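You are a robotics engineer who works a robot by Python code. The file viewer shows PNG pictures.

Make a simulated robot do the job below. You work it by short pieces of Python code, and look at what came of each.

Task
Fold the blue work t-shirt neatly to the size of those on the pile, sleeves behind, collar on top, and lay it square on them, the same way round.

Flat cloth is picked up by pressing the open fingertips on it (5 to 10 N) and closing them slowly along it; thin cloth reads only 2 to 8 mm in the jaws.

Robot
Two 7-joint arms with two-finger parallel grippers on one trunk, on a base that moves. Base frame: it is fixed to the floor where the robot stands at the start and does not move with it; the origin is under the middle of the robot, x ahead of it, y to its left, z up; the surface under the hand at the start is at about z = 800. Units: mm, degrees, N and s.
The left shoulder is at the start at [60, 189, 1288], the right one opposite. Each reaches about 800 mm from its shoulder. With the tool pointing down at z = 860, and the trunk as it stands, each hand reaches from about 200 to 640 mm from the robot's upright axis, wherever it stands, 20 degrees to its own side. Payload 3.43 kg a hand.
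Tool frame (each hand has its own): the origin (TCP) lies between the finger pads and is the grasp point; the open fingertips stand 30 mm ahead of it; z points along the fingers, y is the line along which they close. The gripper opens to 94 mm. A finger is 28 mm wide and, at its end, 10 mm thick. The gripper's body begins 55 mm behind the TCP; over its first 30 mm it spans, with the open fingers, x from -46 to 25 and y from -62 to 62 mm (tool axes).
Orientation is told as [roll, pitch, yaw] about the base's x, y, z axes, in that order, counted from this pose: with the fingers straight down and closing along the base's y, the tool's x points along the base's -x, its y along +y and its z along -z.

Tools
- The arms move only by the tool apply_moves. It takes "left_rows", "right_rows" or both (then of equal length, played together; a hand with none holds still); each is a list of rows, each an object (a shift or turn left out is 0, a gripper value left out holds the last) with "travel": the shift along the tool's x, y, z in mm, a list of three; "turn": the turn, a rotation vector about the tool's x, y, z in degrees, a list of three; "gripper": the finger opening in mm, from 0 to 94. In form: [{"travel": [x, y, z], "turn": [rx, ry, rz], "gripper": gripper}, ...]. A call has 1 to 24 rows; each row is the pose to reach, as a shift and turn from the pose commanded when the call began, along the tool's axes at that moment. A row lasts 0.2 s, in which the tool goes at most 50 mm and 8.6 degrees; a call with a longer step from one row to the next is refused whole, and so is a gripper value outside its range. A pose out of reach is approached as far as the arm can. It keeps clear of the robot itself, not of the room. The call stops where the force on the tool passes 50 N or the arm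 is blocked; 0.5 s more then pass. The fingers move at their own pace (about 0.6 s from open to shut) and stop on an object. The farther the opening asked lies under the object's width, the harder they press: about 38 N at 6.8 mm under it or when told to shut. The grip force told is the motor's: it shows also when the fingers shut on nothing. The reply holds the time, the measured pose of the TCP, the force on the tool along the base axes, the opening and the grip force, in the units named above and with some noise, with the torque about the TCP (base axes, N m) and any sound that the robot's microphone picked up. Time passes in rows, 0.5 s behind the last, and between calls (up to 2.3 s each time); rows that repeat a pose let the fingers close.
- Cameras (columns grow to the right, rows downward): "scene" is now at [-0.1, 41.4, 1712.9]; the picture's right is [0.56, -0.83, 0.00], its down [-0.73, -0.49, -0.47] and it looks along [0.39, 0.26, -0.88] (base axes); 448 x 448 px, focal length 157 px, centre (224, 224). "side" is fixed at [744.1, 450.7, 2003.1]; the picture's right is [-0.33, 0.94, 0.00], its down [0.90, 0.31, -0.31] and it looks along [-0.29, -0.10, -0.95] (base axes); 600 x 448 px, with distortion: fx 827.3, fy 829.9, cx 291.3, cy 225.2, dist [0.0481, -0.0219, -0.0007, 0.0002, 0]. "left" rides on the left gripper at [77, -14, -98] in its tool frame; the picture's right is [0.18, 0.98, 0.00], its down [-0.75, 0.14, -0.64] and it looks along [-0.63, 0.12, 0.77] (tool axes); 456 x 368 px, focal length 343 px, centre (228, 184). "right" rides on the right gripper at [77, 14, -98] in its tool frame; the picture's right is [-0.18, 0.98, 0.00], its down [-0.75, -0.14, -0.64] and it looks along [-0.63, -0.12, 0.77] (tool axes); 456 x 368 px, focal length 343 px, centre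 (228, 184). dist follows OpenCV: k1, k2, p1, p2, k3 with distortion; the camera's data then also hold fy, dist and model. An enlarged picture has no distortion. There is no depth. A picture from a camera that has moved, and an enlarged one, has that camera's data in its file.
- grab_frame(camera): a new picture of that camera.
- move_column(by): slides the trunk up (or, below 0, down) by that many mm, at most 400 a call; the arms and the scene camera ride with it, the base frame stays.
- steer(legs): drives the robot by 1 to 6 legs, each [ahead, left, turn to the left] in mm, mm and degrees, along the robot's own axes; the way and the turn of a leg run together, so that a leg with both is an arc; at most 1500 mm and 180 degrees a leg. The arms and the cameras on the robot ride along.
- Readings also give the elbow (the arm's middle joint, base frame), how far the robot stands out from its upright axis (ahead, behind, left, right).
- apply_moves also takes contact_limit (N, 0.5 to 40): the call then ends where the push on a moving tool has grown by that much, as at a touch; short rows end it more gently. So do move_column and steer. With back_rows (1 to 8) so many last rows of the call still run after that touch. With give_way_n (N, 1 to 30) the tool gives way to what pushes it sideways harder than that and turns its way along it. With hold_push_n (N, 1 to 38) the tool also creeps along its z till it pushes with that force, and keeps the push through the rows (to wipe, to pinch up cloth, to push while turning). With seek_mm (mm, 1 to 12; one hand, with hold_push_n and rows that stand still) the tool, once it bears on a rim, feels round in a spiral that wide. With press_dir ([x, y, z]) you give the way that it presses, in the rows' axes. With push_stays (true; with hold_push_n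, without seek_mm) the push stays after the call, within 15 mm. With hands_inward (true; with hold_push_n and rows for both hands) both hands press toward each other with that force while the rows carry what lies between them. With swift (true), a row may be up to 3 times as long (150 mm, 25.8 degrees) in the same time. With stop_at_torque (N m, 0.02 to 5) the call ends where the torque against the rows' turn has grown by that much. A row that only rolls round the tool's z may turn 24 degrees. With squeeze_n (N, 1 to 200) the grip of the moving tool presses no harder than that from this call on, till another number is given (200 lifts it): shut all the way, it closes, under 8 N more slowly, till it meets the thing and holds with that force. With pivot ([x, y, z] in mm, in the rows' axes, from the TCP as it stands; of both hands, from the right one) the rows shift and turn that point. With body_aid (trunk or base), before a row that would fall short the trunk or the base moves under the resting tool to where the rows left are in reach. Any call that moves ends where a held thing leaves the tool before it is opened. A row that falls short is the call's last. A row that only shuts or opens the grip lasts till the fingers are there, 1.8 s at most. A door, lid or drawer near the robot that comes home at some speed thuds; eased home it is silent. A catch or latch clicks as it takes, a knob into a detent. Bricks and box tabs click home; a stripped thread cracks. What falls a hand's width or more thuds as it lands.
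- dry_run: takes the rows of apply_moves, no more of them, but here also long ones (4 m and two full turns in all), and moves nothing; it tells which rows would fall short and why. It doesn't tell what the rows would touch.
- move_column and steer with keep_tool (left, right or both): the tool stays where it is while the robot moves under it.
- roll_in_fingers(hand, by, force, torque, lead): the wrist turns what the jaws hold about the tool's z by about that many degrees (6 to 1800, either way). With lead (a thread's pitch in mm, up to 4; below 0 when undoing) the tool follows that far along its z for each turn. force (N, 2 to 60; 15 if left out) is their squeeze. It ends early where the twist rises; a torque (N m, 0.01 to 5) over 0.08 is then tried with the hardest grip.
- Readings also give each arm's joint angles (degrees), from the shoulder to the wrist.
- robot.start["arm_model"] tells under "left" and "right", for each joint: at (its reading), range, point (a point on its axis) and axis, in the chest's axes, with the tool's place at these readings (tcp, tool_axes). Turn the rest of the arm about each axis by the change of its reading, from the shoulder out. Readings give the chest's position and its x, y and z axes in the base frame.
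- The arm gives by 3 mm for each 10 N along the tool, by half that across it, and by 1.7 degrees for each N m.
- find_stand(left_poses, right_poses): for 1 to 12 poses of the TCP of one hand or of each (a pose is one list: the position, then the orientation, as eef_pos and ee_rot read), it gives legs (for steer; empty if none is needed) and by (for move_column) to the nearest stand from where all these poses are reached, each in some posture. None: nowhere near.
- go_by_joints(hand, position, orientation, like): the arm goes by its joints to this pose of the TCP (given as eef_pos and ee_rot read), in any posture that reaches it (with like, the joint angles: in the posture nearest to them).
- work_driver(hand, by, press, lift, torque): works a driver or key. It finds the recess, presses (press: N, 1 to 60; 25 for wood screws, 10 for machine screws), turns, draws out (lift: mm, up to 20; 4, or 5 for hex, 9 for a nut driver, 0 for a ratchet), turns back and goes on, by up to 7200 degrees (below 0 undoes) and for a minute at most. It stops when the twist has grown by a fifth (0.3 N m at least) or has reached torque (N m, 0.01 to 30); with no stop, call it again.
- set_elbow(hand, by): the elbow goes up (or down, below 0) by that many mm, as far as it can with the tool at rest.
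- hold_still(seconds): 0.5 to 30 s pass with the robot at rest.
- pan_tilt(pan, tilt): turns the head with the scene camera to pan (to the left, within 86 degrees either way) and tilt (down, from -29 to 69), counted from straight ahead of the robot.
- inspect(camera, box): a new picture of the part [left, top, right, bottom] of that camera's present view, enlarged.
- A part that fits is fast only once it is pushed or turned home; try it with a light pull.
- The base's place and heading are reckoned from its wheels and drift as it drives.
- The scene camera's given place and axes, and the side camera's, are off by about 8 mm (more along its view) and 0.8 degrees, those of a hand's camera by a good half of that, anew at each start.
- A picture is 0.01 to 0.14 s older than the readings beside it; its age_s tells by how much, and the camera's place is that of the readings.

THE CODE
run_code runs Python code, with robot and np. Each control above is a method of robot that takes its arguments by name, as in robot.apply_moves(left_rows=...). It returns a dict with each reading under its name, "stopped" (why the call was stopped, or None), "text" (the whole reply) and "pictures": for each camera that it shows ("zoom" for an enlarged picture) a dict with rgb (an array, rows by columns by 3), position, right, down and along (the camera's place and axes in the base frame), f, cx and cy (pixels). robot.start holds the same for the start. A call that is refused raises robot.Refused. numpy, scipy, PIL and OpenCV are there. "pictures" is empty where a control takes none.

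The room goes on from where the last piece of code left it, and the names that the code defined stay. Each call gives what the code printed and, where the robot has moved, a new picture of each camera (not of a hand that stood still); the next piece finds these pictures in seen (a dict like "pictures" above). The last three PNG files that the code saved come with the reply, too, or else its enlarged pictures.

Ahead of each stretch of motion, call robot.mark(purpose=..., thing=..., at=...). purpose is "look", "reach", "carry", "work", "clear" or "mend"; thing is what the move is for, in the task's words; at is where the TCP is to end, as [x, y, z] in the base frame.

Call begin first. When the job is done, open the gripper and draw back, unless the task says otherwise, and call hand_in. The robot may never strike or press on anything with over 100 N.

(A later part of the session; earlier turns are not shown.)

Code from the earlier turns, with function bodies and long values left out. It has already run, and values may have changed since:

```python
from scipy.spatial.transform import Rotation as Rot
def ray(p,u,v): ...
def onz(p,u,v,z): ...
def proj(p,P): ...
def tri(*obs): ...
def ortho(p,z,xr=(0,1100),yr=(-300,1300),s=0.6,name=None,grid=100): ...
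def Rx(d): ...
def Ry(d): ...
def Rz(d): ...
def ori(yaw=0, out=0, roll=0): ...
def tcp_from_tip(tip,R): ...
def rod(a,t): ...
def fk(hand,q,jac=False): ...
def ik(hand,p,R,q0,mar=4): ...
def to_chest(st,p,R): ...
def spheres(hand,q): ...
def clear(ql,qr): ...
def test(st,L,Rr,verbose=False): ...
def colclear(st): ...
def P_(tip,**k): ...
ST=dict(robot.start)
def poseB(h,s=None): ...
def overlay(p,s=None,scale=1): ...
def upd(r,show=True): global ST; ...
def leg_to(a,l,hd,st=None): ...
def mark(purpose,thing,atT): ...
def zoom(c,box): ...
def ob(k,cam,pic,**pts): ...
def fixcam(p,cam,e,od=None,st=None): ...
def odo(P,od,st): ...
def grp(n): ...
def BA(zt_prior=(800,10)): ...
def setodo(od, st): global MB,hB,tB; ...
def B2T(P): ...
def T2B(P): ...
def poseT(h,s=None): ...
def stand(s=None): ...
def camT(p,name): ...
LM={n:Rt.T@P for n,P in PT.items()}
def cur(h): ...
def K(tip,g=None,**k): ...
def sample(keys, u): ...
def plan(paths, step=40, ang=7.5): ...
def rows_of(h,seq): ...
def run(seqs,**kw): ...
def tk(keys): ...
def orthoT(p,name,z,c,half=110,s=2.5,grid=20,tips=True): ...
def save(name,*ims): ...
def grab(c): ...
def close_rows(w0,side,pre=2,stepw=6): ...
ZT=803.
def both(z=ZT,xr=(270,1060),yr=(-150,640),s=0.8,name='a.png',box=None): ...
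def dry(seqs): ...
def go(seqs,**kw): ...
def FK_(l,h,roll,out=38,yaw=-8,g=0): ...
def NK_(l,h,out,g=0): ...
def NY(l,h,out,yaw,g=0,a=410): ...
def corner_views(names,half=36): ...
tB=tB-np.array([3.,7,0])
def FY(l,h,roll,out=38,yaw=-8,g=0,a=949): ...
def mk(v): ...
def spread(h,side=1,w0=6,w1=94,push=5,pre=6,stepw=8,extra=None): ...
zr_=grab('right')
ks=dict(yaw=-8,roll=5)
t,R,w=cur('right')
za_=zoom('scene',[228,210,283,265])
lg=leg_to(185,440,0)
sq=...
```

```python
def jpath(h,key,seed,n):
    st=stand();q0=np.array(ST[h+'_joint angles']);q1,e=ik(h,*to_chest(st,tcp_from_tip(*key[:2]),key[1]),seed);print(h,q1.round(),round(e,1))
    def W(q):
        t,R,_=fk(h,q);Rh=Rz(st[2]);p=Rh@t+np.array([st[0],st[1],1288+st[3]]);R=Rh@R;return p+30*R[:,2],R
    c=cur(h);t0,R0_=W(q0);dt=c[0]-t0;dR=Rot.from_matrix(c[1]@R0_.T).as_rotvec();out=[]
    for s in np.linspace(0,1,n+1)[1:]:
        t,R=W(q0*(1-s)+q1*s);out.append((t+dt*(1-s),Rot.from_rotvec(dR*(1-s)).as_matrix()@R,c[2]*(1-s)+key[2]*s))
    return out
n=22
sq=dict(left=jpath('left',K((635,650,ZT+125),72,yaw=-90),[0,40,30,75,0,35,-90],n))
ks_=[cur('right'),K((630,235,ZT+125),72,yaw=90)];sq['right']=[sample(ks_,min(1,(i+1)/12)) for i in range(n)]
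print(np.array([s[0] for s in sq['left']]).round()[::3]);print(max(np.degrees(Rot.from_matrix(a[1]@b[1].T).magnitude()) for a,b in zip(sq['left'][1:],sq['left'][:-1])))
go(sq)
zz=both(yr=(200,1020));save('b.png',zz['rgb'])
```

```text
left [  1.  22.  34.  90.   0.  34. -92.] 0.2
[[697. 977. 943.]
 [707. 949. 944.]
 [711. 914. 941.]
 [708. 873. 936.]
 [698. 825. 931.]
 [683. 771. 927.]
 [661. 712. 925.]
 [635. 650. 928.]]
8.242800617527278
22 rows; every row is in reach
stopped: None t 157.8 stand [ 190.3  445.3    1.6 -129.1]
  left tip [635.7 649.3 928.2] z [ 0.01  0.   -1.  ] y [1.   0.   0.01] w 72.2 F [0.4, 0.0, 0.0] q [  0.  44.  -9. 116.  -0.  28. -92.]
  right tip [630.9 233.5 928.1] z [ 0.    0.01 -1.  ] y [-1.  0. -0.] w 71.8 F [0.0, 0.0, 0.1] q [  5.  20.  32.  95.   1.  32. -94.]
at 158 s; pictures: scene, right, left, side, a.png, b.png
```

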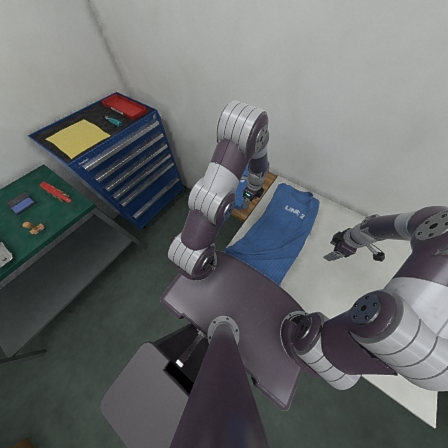

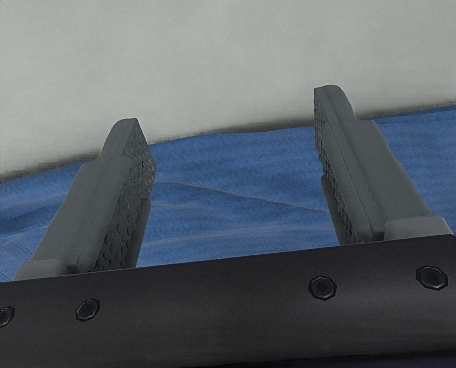

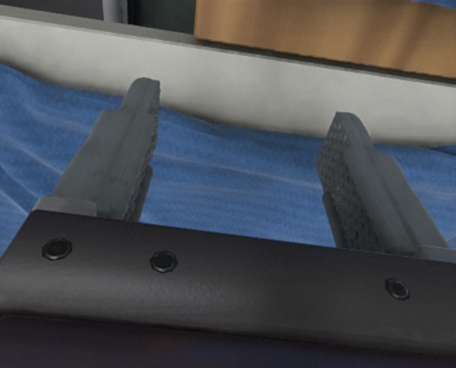

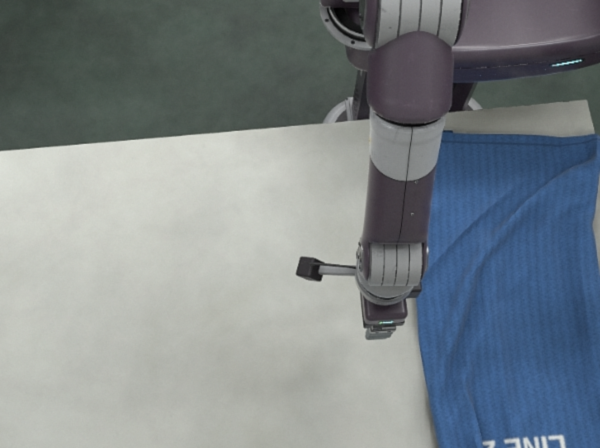

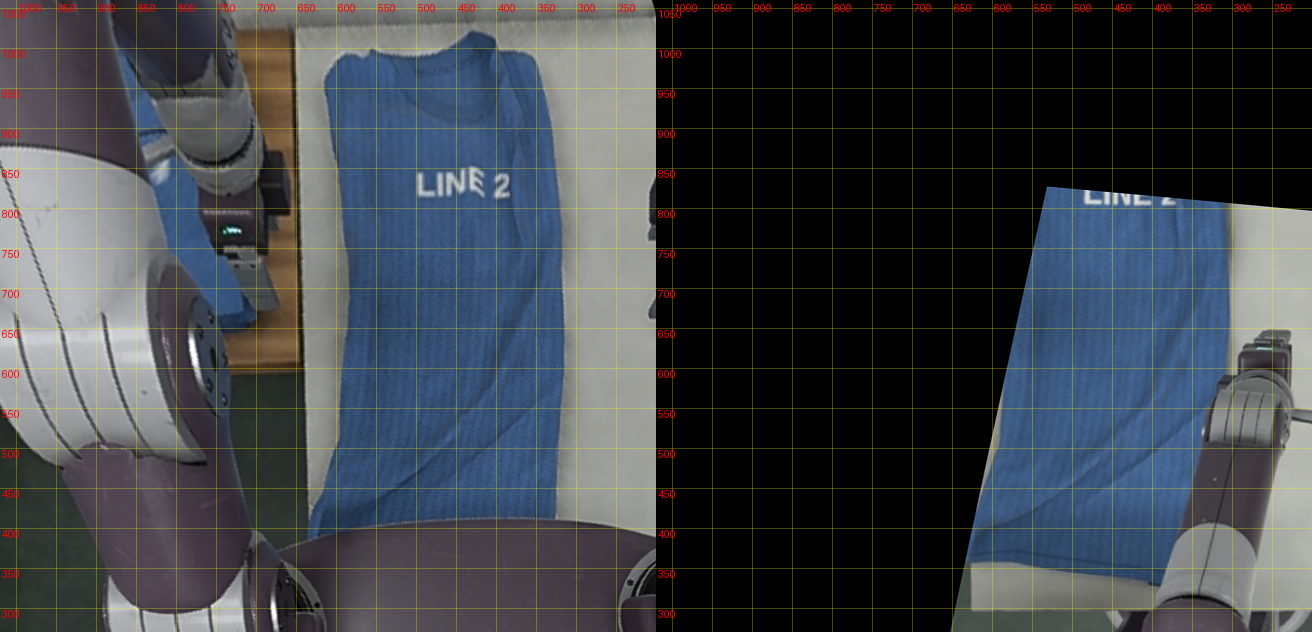

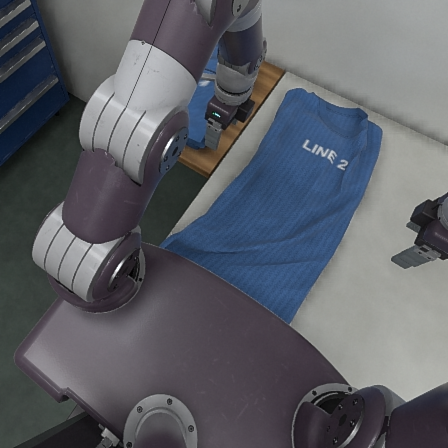

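```python
LM['tfarL']=np.array([1030.,626,802]);LM['tnearL']=np.array([297.,626,802]);LM['tnearR']=np.array([297.,-303,802])
cv=corner_views(['tfarL','tnearR','sNR'])
za_=zoom('scene',[255,172,330,247]);zb_=zoom('scene',[268,178,322,232])
save('b.png',za_['rgb'],zb_['rgb'],np.array(ortho(camT(za_,'scene'),812,xr=(620,1050),yr=(280,660),s=1.3,grid=50)))
print(LM['sNR'])
```

```text
[618.83 634.96 795.17]
at 158 s; pictures: a.png, b.png
```

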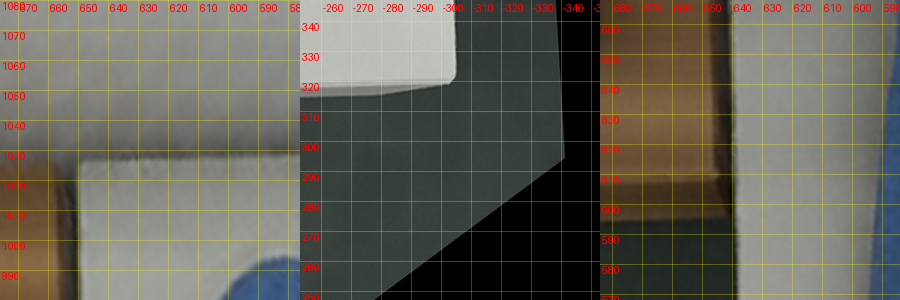

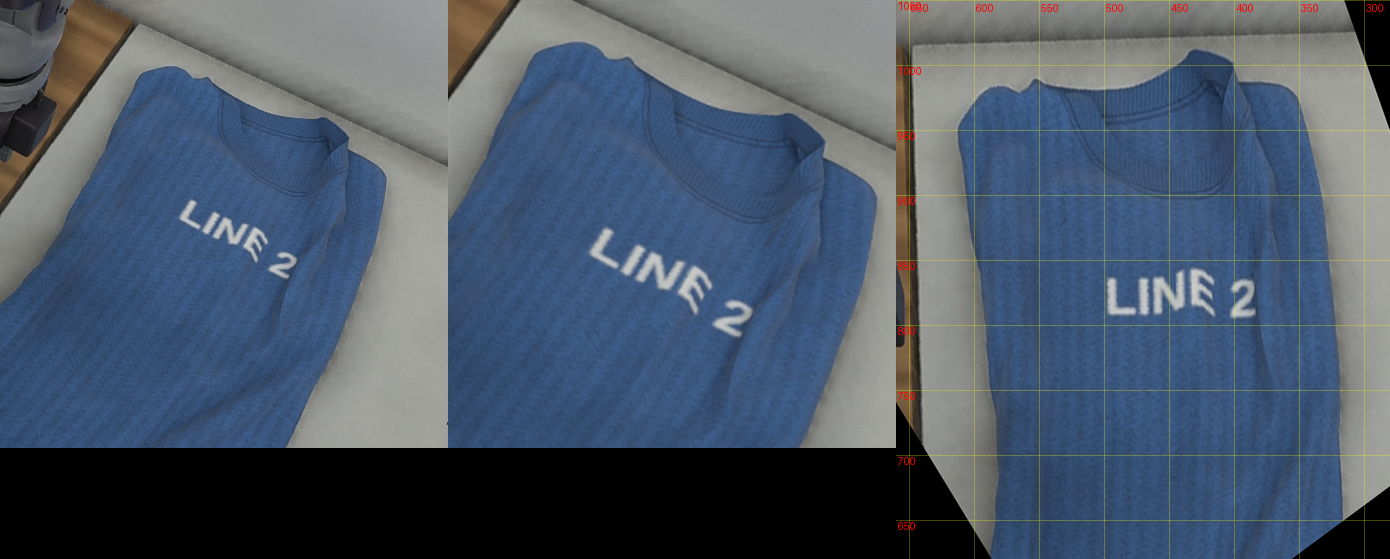

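```python
def reloc(obs,true,ang=None):
    global MB,tB,hB
    o=np.array(obs,float);t=np.array(true,float);oc=o-o.mean(0);tc=t-t.mean(0)
    th=np.degrees(np.arctan2((oc[:,0]*tc[:,1]-oc[:,1]*tc[:,0]).sum(),(oc*tc).sum())) if ang is None else ang
    R=Rz(th);d=np.r_[t.mean(0),0]-R@np.r_[o.mean(0),0];MB=R@MB;tB=R@tB+d;hB+=th
    print('turn',round(th,2),'resid',(o@R[:2,:2].T+d[:2]-t).round(1).tolist(),'stand',stand().round(1))
reloc([(1026,649),(320,-305),(610,640)],[(1030,626),(297,-303),(613,626)],ang=-1.6)
def PK(tip,side,tilt=0,g=None):
    # jaws closing along the shirt's length, camera outboard, fingers leaning ahead by tilt
    return (np.array(tip,float),Ry(-tilt)@ori(yaw=-90*side),g)
zz=both(yr=(200,720))
mark('mend','smooth the hump out of the collar half',(875,315,ZT+35))
go(plan(dict(left=[PK((860,565,ZT+60),1,30,4),PK((885,558,ZT+22),1,30,4)],right=[PK((860,315,ZT+60),-1,30,4),PK((885,326,ZT+22),-1,30,4)]),step=40))
save('b.png',orthoT(grab('left'),'left',810,(880,520),half=110,s=2.2),orthoT(grab('right'),'right',810,(880,370),half=110,s=2.2))
```

```text
turn -1.6 resid [[-0.5, 0.8], [0.1, -4.1], [0.4, 3.4]] stand [ 188.5  446.5   -0.  -129.1]
9 rows; every row is in reach
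stopped: None t 160.1 stand [ 188.5  446.5   -0.  -129.1]
  left tip [885.  557.7 823.6] z [ 0.49 -0.   -0.87] y [0.87 0.   0.49] w 4.3 F [0.0, -0.1, 0.2] q [ -8.  80. -10.  68. -18.  13. -66.]
  right tip [884.5 327.4 823.9] z [ 0.5  -0.   -0.87] y [-0.87 -0.   -0.5 ] w 4.0 F [0.2, 0.6, -0.2] q [ -8.  66.  21.  47. -14.  16. -70.]
at 160 s; pictures: scene, right, left, side, a.png, b.png
```

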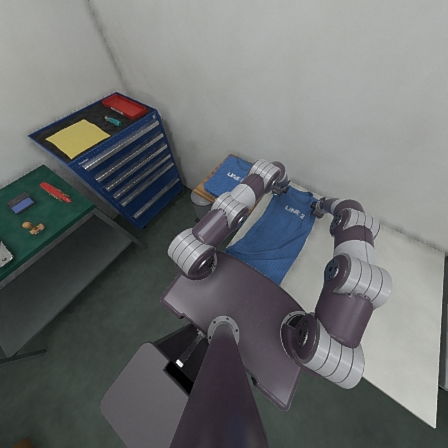

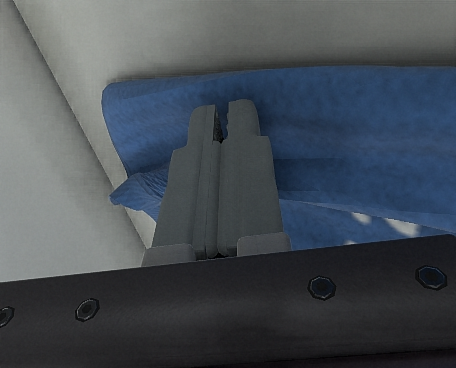

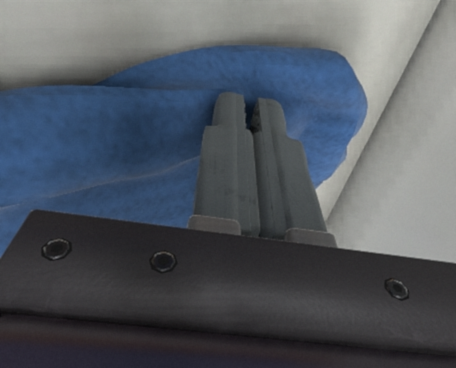

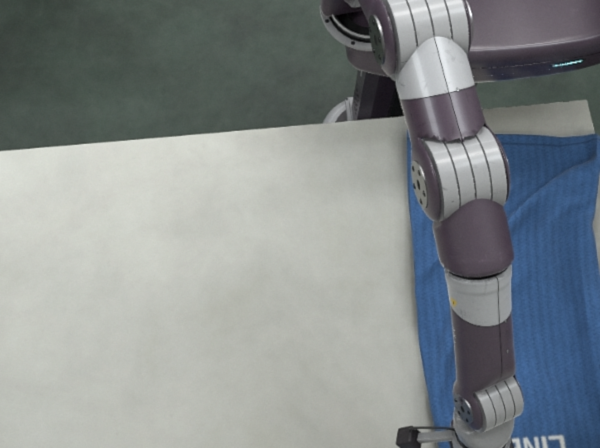

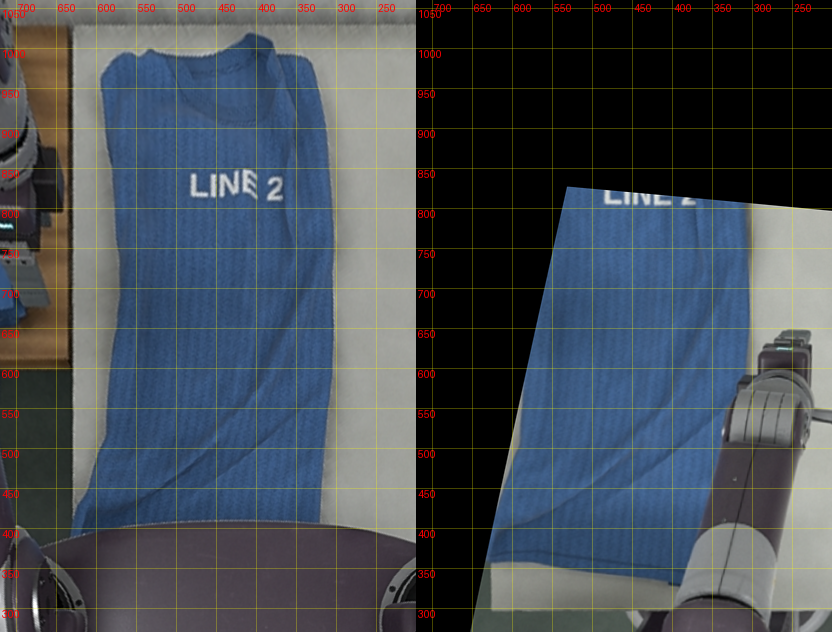

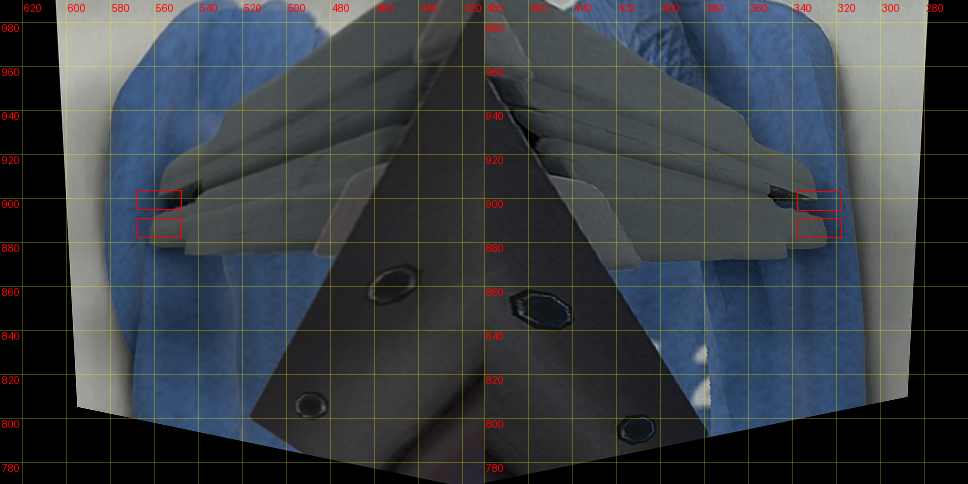

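```python
def slide(x0,x1,n=5,pre=8): return [dict(travel=[x0,0,0])]*pre+[dict(travel=[x0+(x1-x0)*(i+1)/n,0,0]) for i in range(n)]+[dict(travel=[x1,0,0])]
upd(robot.apply_moves(left_rows=slide(-4,9),right_rows=slide(-5,12),hold_push_n=4))
za_=zoom('scene',[255,172,330,247])
save('b.png',za_['rgb'],np.array(ortho(camT(za_,'scene'),810,xr=(620,1050),yr=(250,630),s=1.3,grid=50)))
```

```text
stopped: None t 165.8 stand [ 188.5  446.5   -0.  -129.4]
  left tip [891.6 566.7 811.2] z [ 0.5  -0.   -0.87] y [0.87 0.   0.5 ] w 4.3 F [0.2, -1.1, 1.7] q [ -7.  84. -10.  63. -14.  14. -70.]
  right tip [892.3 315.7 812.5] z [ 0.5   0.   -0.87] y [-0.87 -0.   -0.5 ] w 3.8 F [-1.5, 1.7, 3.6] q [ -6.  71.  19.  44. -11.  17. -74.]
at 166 s; pictures: scene, right, left, side, b.png
```

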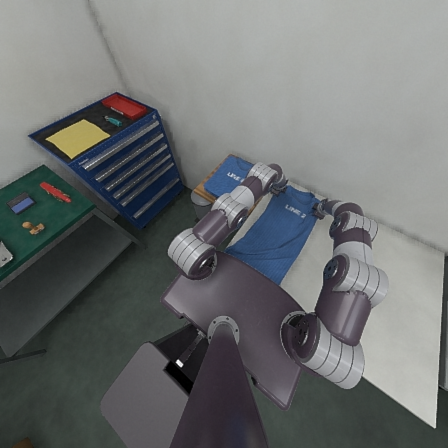

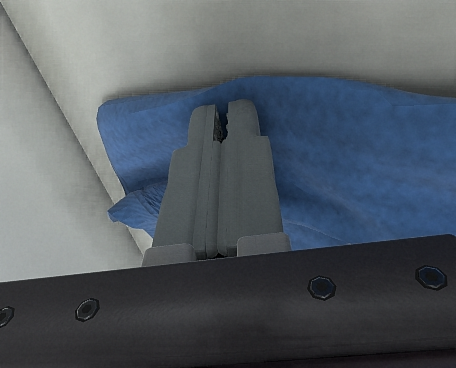

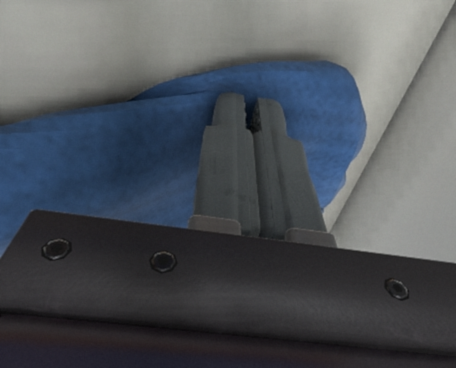

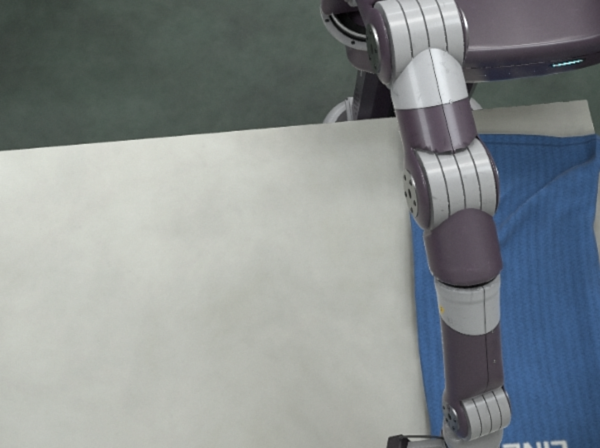

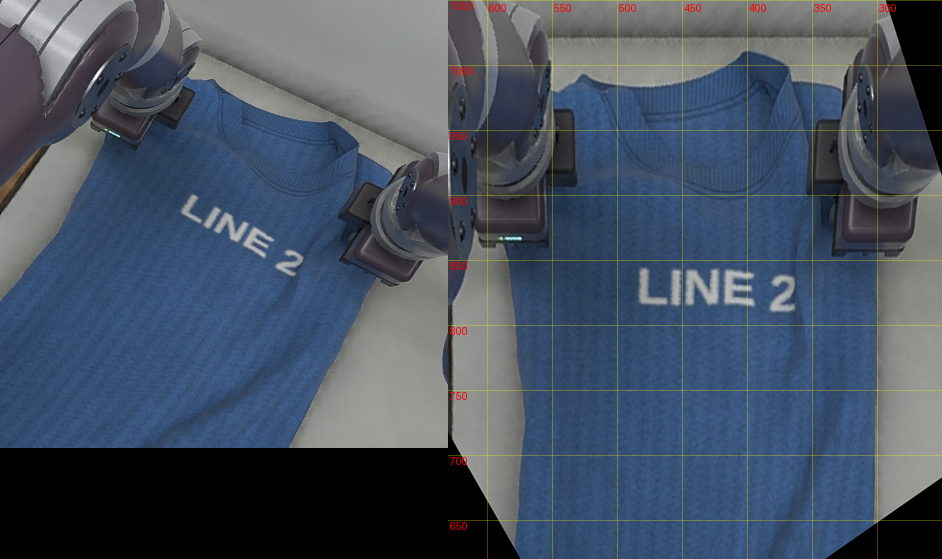

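```python
mark('reach','side edges of the t-shirt at mid-length',(650,553,ZT+35))
l0=cur('left');r0=cur('right')
go(plan(dict(left=[PK(l0[0]+[-8,0,22],1,30,4),PK((760,570,ZT+65),1,15,50),PK((651,556,ZT+32),1,0,72)],right=[PK(r0[0]+[-8,0,22],-1,30,4),PK((760,310,ZT+65),-1,15,50),PK((651,321,ZT+32),-1,0,72)]),step=40))
zz=both(yr=(200,720))
save('b.png',orthoT(grab('left'),'left',808,(650,540),half=90,s=2.5),orthoT(grab('right'),'right',808,(650,340),half=90,s=2.5))
```

```text
8 rows; every row is in reach
stopped: None t 167.9 stand [ 188.5  446.5   -0.  -129.4]
  left tip [650.5 554.9 834.4] z [ 0.  0. -1.] y [1. 0. 0.] w 72.0 F [0.8, 0.1, 0.2] q [-11.  55.   0. 104.  -0.  20. -78.]
  right tip [649.8 320.5 833.5] z [-0.   -0.01 -1.  ] y [-1. -0.  0.] w 71.8 F [0.1, -0.1, 0.0] q [ -9.  38.  34.  83.  -1.  25. -80.]
at 168 s; pictures: scene, right, left, side, a.png, b.png
```

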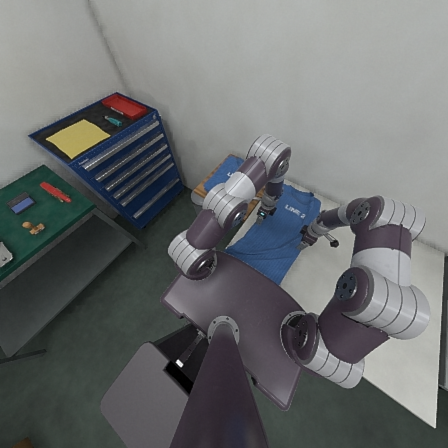

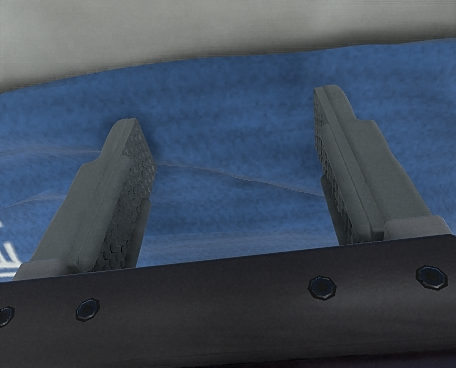

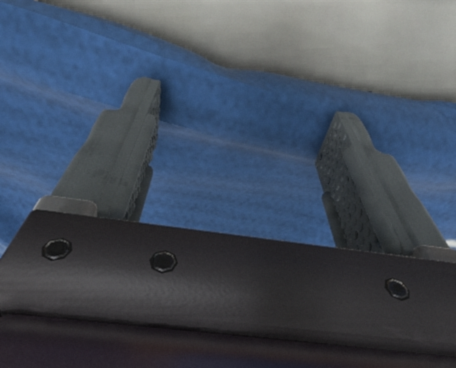

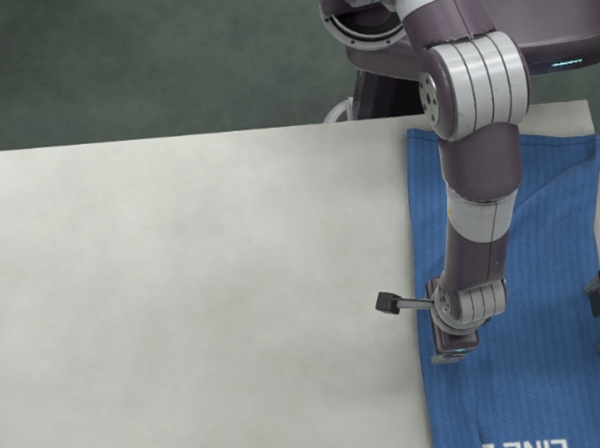

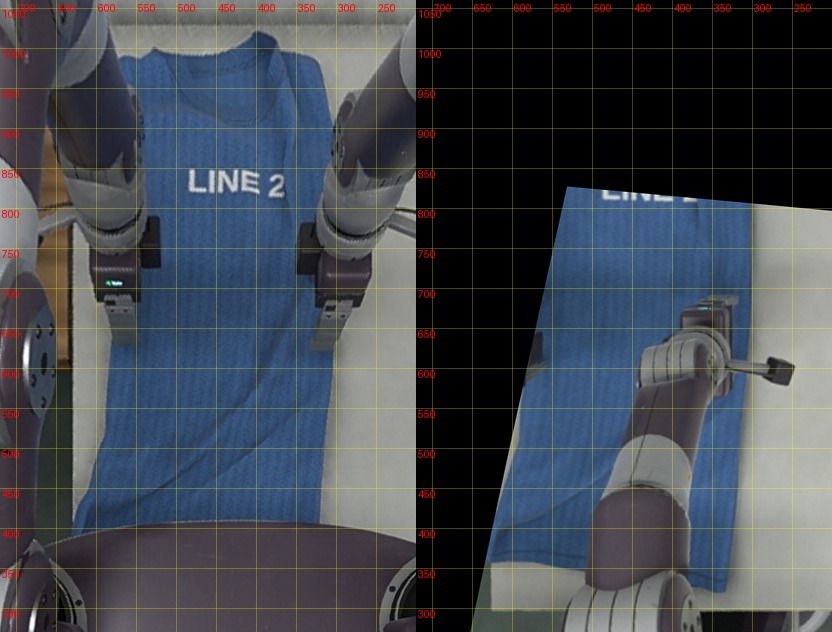

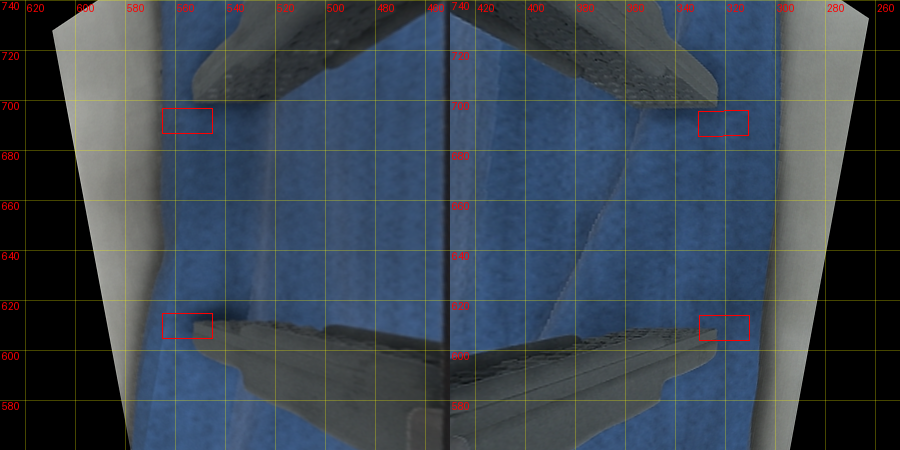

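```python
go(plan(dict(left=[PK((650,547,ZT+14),1,0,72)],right=[PK((650,324,ZT+14),-1,0,72)]),step=25))
mark('work','pinch the t-shirt at mid-length',(650,547,ZT+35))
cr=close_rows(72,0,pre=7,stepw=6);cr=cr+[cr[-1]]
upd(robot.apply_moves(left_rows=cr,right_rows=cr,hold_push_n=10))
print(ST['left_grip_force'],ST['right_grip_force'])
zz=both(yr=(200,720))
```

```text
1 rows; every row is in reach
stopped: None t 168.6 stand [ 188.5  446.5   -0.  -129.4]
  left tip [649.7 548.1 816.7] z [-0.  0. -1.] y [ 1. -0. -0.] w 72.0 F [0.1, 0.4, 0.6] q [-12.  58.   1. 102.  -0.  19. -78.]
  right tip [650.2 324.1 817.4] z [-0. -0. -1.] y [-1.  0.  0.] w 71.8 F [0.1, -0.1, 0.2] q [-10.  41.  34.  81.  -0.  24. -80.]
stopped: stopped in row 17 (left hand): the held thing left the tool; the commanded pose is now the measured one t 173.0 stand [ 188.5  446.5   -0.  -129.7]
  left tip [651.7 547.3 805.5] z [-0.  0. -1.] y [ 1.  0. -0.] w 11.3 F [-0.4, 0.1, 3.3] q [-12.  60.   1. 100.  -0.  19. -78.]
  right tip [652.5 324.  806.8] z [ 0.  0. -1.] y [-1.    0.01 -0.  ] w 12.8 F [-0.8, 0.4, 2.4] q [ -9.  43.  34.  80.   0.  23. -80.]
6.9 4.6
at 173 s; pictures: scene, right, left, side, a.png
```

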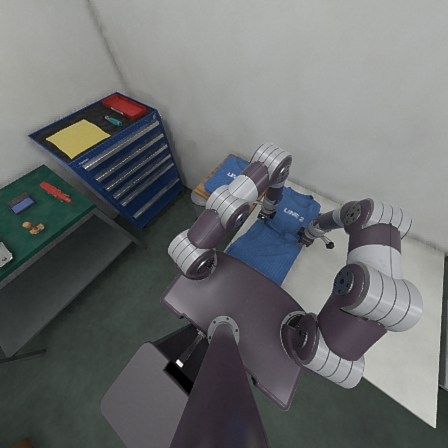

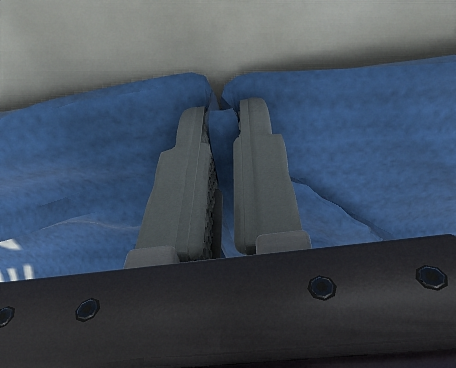

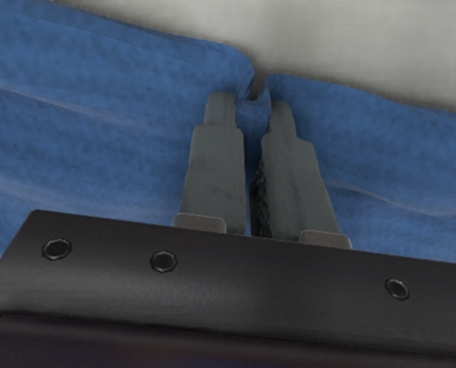

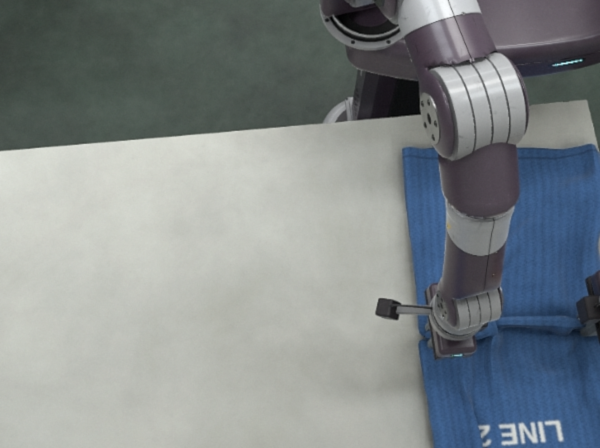

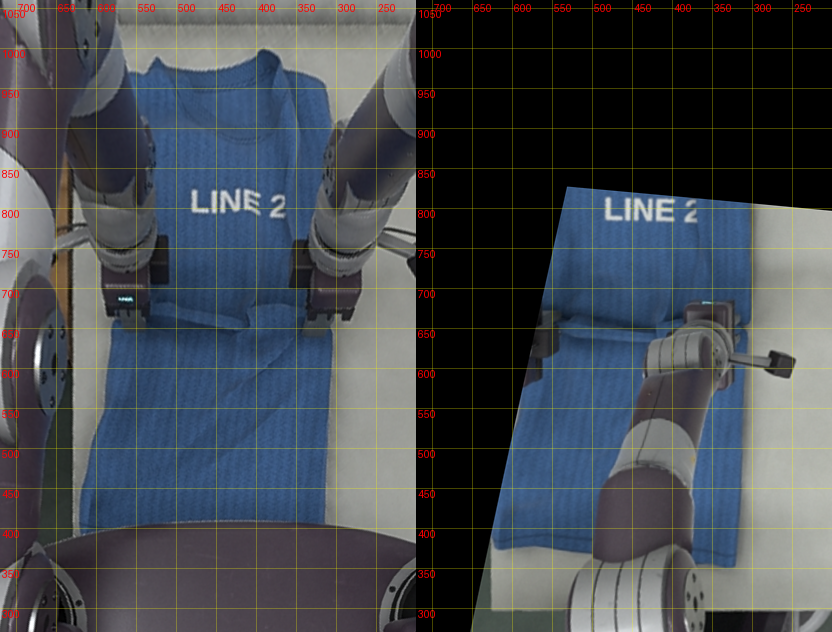

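```python
cr=[dict(travel=[0,0,0],gripper=0)]*4
upd(robot.apply_moves(left_rows=cr,right_rows=cr))
print(ST['left_grip_force'],ST['right_grip_force'])
save('a.png',zoom('left',[130,20,350,198])['rgb'],zoom('right',[120,20,340,198])['rgb'])
```

```text
stopped: None t 179.0 stand [ 188.5  446.5   -0.  -129.4]
  left tip [651.3 547.2 805.3] z [ 0.  0. -1.] y [1. 0. 0.] w 8.5 F [0.9, 0.3, 3.3] q [-12.  60.   2. 100.  -0.  19. -78.]
  right tip [652.8 323.9 806.3] z [ 0.  0. -1.] y [-1.    0.01 -0.  ] w 7.4 F [-0.7, 0.9, 4.0] q [ -9.  43.  34.  80.   0.  23. -81.]
29.2 14.6
at 179 s; pictures: scene, right, side, a.png
```

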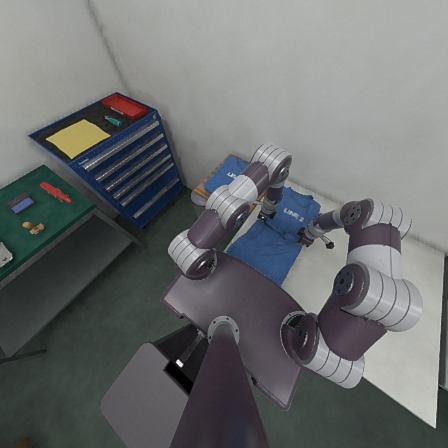

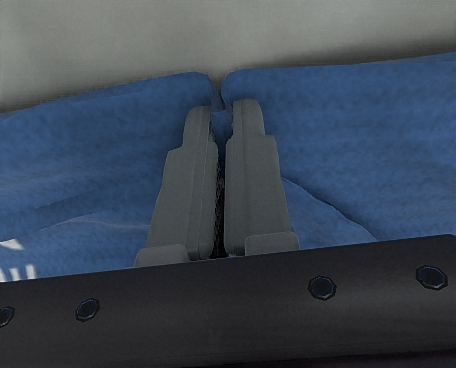

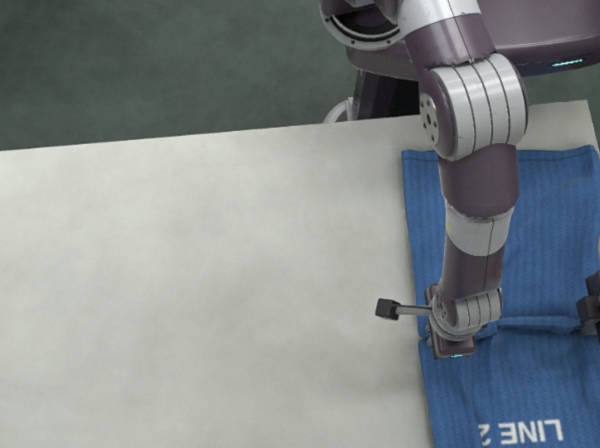

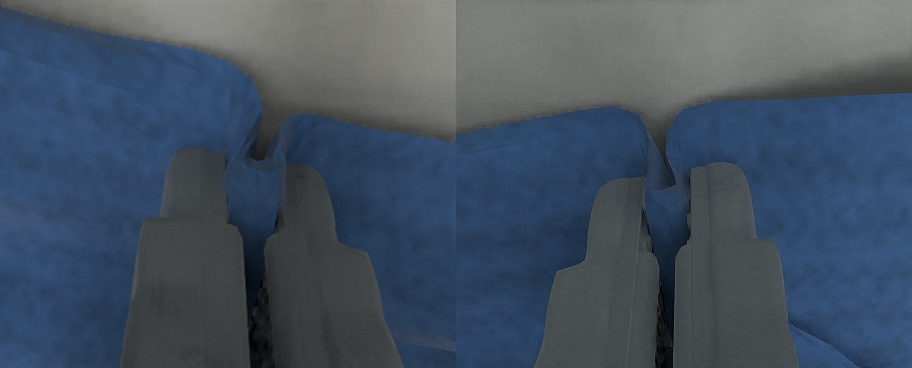

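```python
mark('carry','folded t-shirt to the pile',(900,950,1230))
L=[PK((668,549,ZT+32),1,0,0),PK((730,551,ZT+105),1,10,0),PK((800,552,ZT+180),1,20,0),PK((862,552,ZT+255),1,28,0)]
Rr=[PK((668,322,ZT+32),-1,0,0),PK((730,320,ZT+105),-1,10,0),PK((800,319,ZT+180),-1,20,0),PK((862,319,ZT+255),-1,28,0)]
go(plan(dict(left=L,right=Rr),step=28))
print(ST['left_grip_force'],ST['right_grip_force'])
upd(robot.move_column(by=150))
save('a.png',zoom('scene',[235,150,355,270])['rgb'],zoom('side',[380,240,600,448])['rgb'])
```

```text
14 rows; every row is in reach
stopped: None t 182.4 stand [ 188.5  446.5   -0.  -129.1]
  left tip [ 861.9  550.9 1056.6] z [ 0.47 -0.   -0.88] y [ 0.88 -0.    0.47] w 7.7 F [0.6, 0.0, -0.4] q [-10.  51. -11.  77.  -8.  35. -75.]
  right tip [ 861.4  320.4 1057.1] z [ 0.47 -0.   -0.88] y [-0.88 -0.01 -0.47] w 6.5 F [0.1, 0.6, -1.1] q [ -7.  38.  16.  62.  -6.  37. -79.]
38.2 28.7
stopped: None t 185.0 stand [188.5 446.5  -0.   21. ]
  left tip [ 862.3  551.4 1205.3] z [ 0.47  0.   -0.88] y [ 0.88 -0.    0.47] w 7.7 F [0.6, 0.4, -0.6] q [ -9.  51. -11.  78.  -8.  35. -75.]
  right tip [ 862.1  320.4 1205.2] z [ 0.47 -0.   -0.88] y [-0.88 -0.01 -0.47] w 6.5 F [0.3, 0.7, -0.8] q [ -7.  38.  16.  61.  -6.  37. -79.]
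at 185 s; pictures: scene, right, left, side, a.png
```

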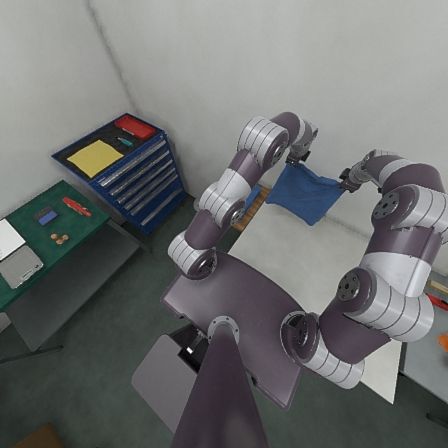

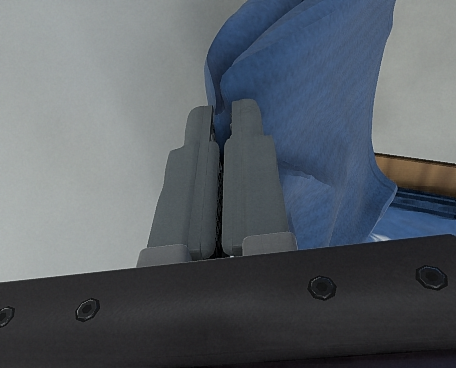

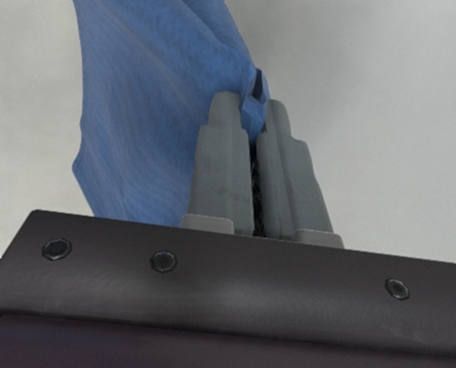

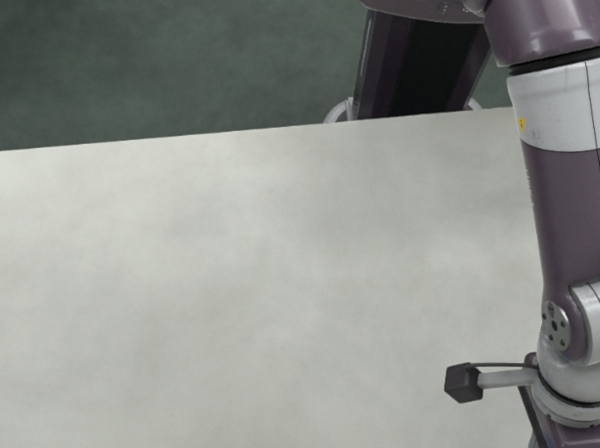

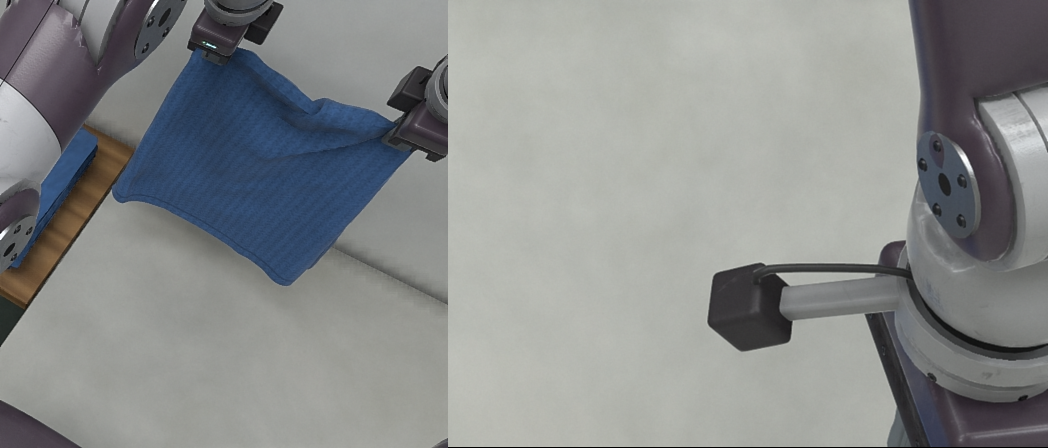

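```python
l0=cur('left');r0=cur('right')
go(plan(dict(left=[PK((862,557,l0[0][2]),1,28,0)],right=[PK((862,314,r0[0][2]),-1,28,0)]),step=3))
save('a.png',zoom('scene',[245,150,355,260])['rgb'])
lg=leg_to(235,846,0);print(lg)
upd(robot.steer(legs=[lg]))
zb_=zoom('scene',[235,150,375,290])
save('b.png',zb_['rgb'],np.array(ortho(camT(grab('scene'),'scene'),802,xr=(250,1100),yr=(300,1100),s=0.6,grid=100)))
```

```text
3 rows; every row is in reach
stopped: None t 187.6 stand [188.5 446.5  -0.   21. ]
  left tip [ 861.4  556.2 1207. ] z [ 0.47 -0.   -0.88] y [ 0.88 -0.    0.47] w 7.7 F [0.6, 0.1, -0.8] q [ -9.  51. -11.  78.  -7.  35. -76.]
  right tip [ 860.7  313.6 1207.6] z [ 0.47 -0.   -0.88] y [-0.88  0.   -0.47] w 6.5 F [0.3, 0.8, -0.7] q [ -6.  37.  17.  62.  -6.  37. -80.]
[46.5, 399.5, 0.0]
stopped: None t 190.4 stand [234.9 847.3  -0.   21.1]
  left tip [ 908.2  953.4 1208.2] z [ 0.47  0.   -0.88] y [ 0.88 -0.    0.47] w 7.7 F [0.5, 0.1, -0.5] q [ -9.  51. -11.  78.  -7.  35. -76.]
  right tip [ 907.7  710.4 1207.7] z [ 0.47 -0.   -0.88] y [-0.88  0.01 -0.47] w 6.5 F [0.3, 0.8, -0.8] q [ -6.  37.  17.  62.  -6.  37. -79.]
at 191 s; pictures: scene, right, left, side, a.png, b.png
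```

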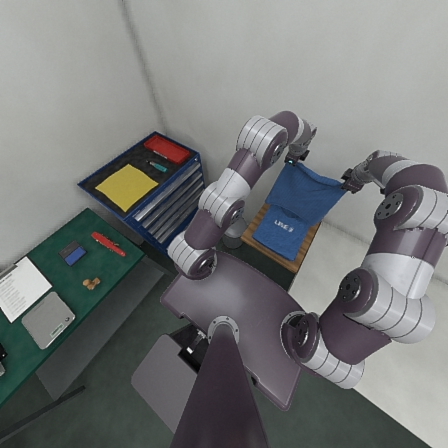

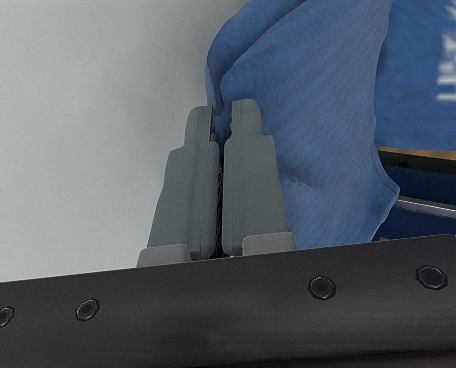

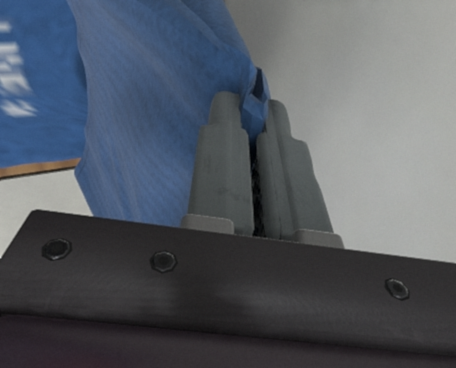

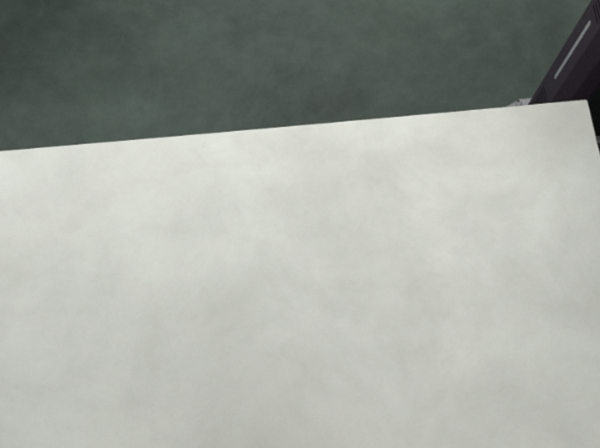

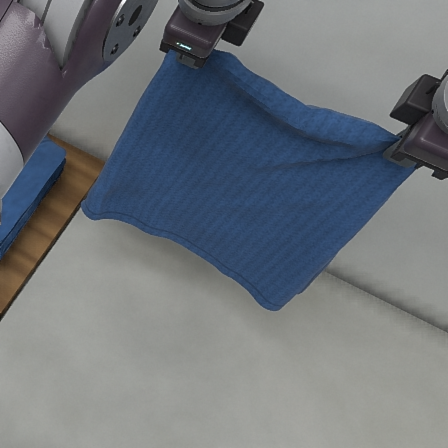

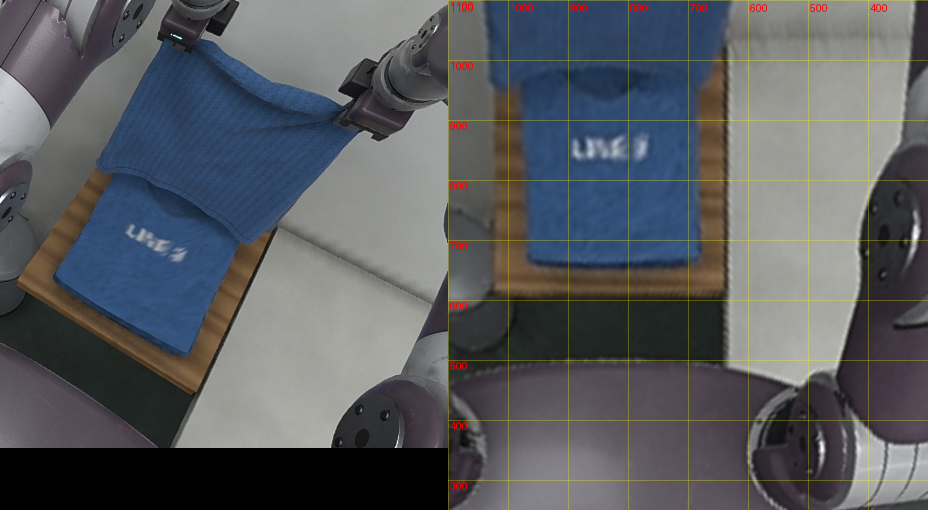

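```python
zp=zoom('scene',[235,192,325,282]);cp=camT(zp,'scene')
save('a.png',np.array(ortho(cp,802,xr=(580,1060),yr=(590,1060),s=1.5,grid=50)),np.array(ortho(cp,838,xr=(580,1060),yr=(590,1060),s=1.5,grid=50)))
zr_=zoom('right',[300,0,456,126]);zl_=zoom('left',[0,0,250,200])
save('b.png',zp['rgb'],zr_['rgb'],zl_['rgb'])
```

```text
at 192 s; pictures: a.png, b.png
```

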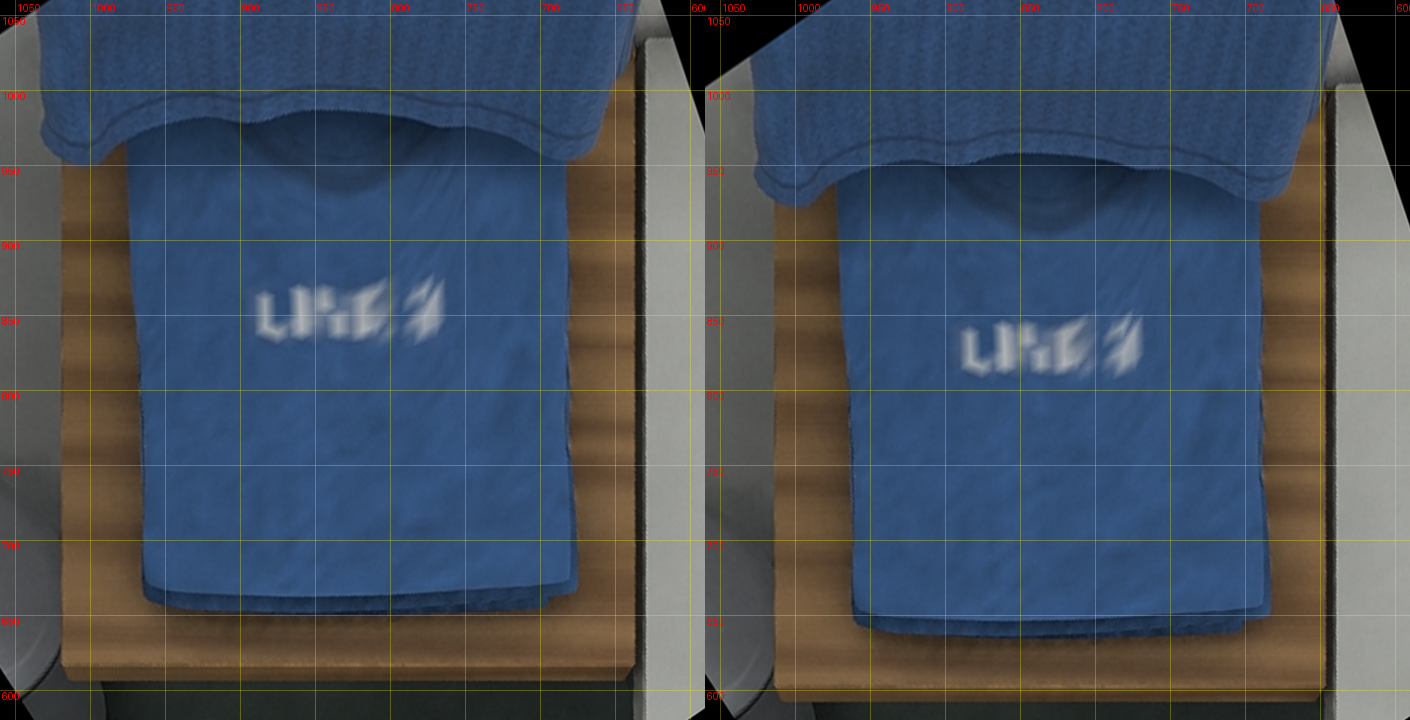

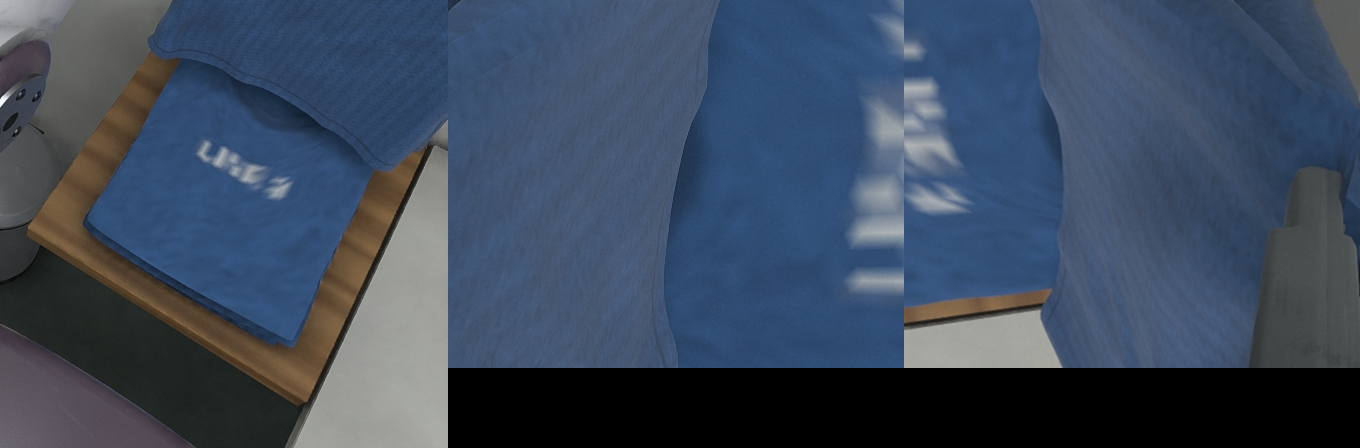

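```python
cr_=camT(zr_,'right');cl_=camT(zl_,'left');fr=camT(grab('right'),'right');fl=camT(grab('left'),'left')
print('L top',tri((cp,206,141),(cr_,400,285)),'2 tip',tri((cp,292,180),(cl_,68,207)))
print('hem left',tri((cp,153,50),(fr,400,193)),'hem right',tri((cp,385,168),(fl,75,172)))
zh=zoom('scene',[250,150,355,255])
save('a.png',zh['rgb'],zoom('right',[180,0,456,260])['rgb'],zoom('left',[40,0,316,230])['rgb'])
```

```text
L top (array([829.34, 885.01, 850.92]), [1.6, 1.6]) 2 tip (array([835.28, 771.4 , 864.37]), [3.5, 3.5])
hem left (array([853.05, 994.  , 927.27]), [7.2, 7.2]) hem right (array([869.89, 700.7 , 916.93]), [4.0, 4.0])
at 192 s; pictures: a.png
```

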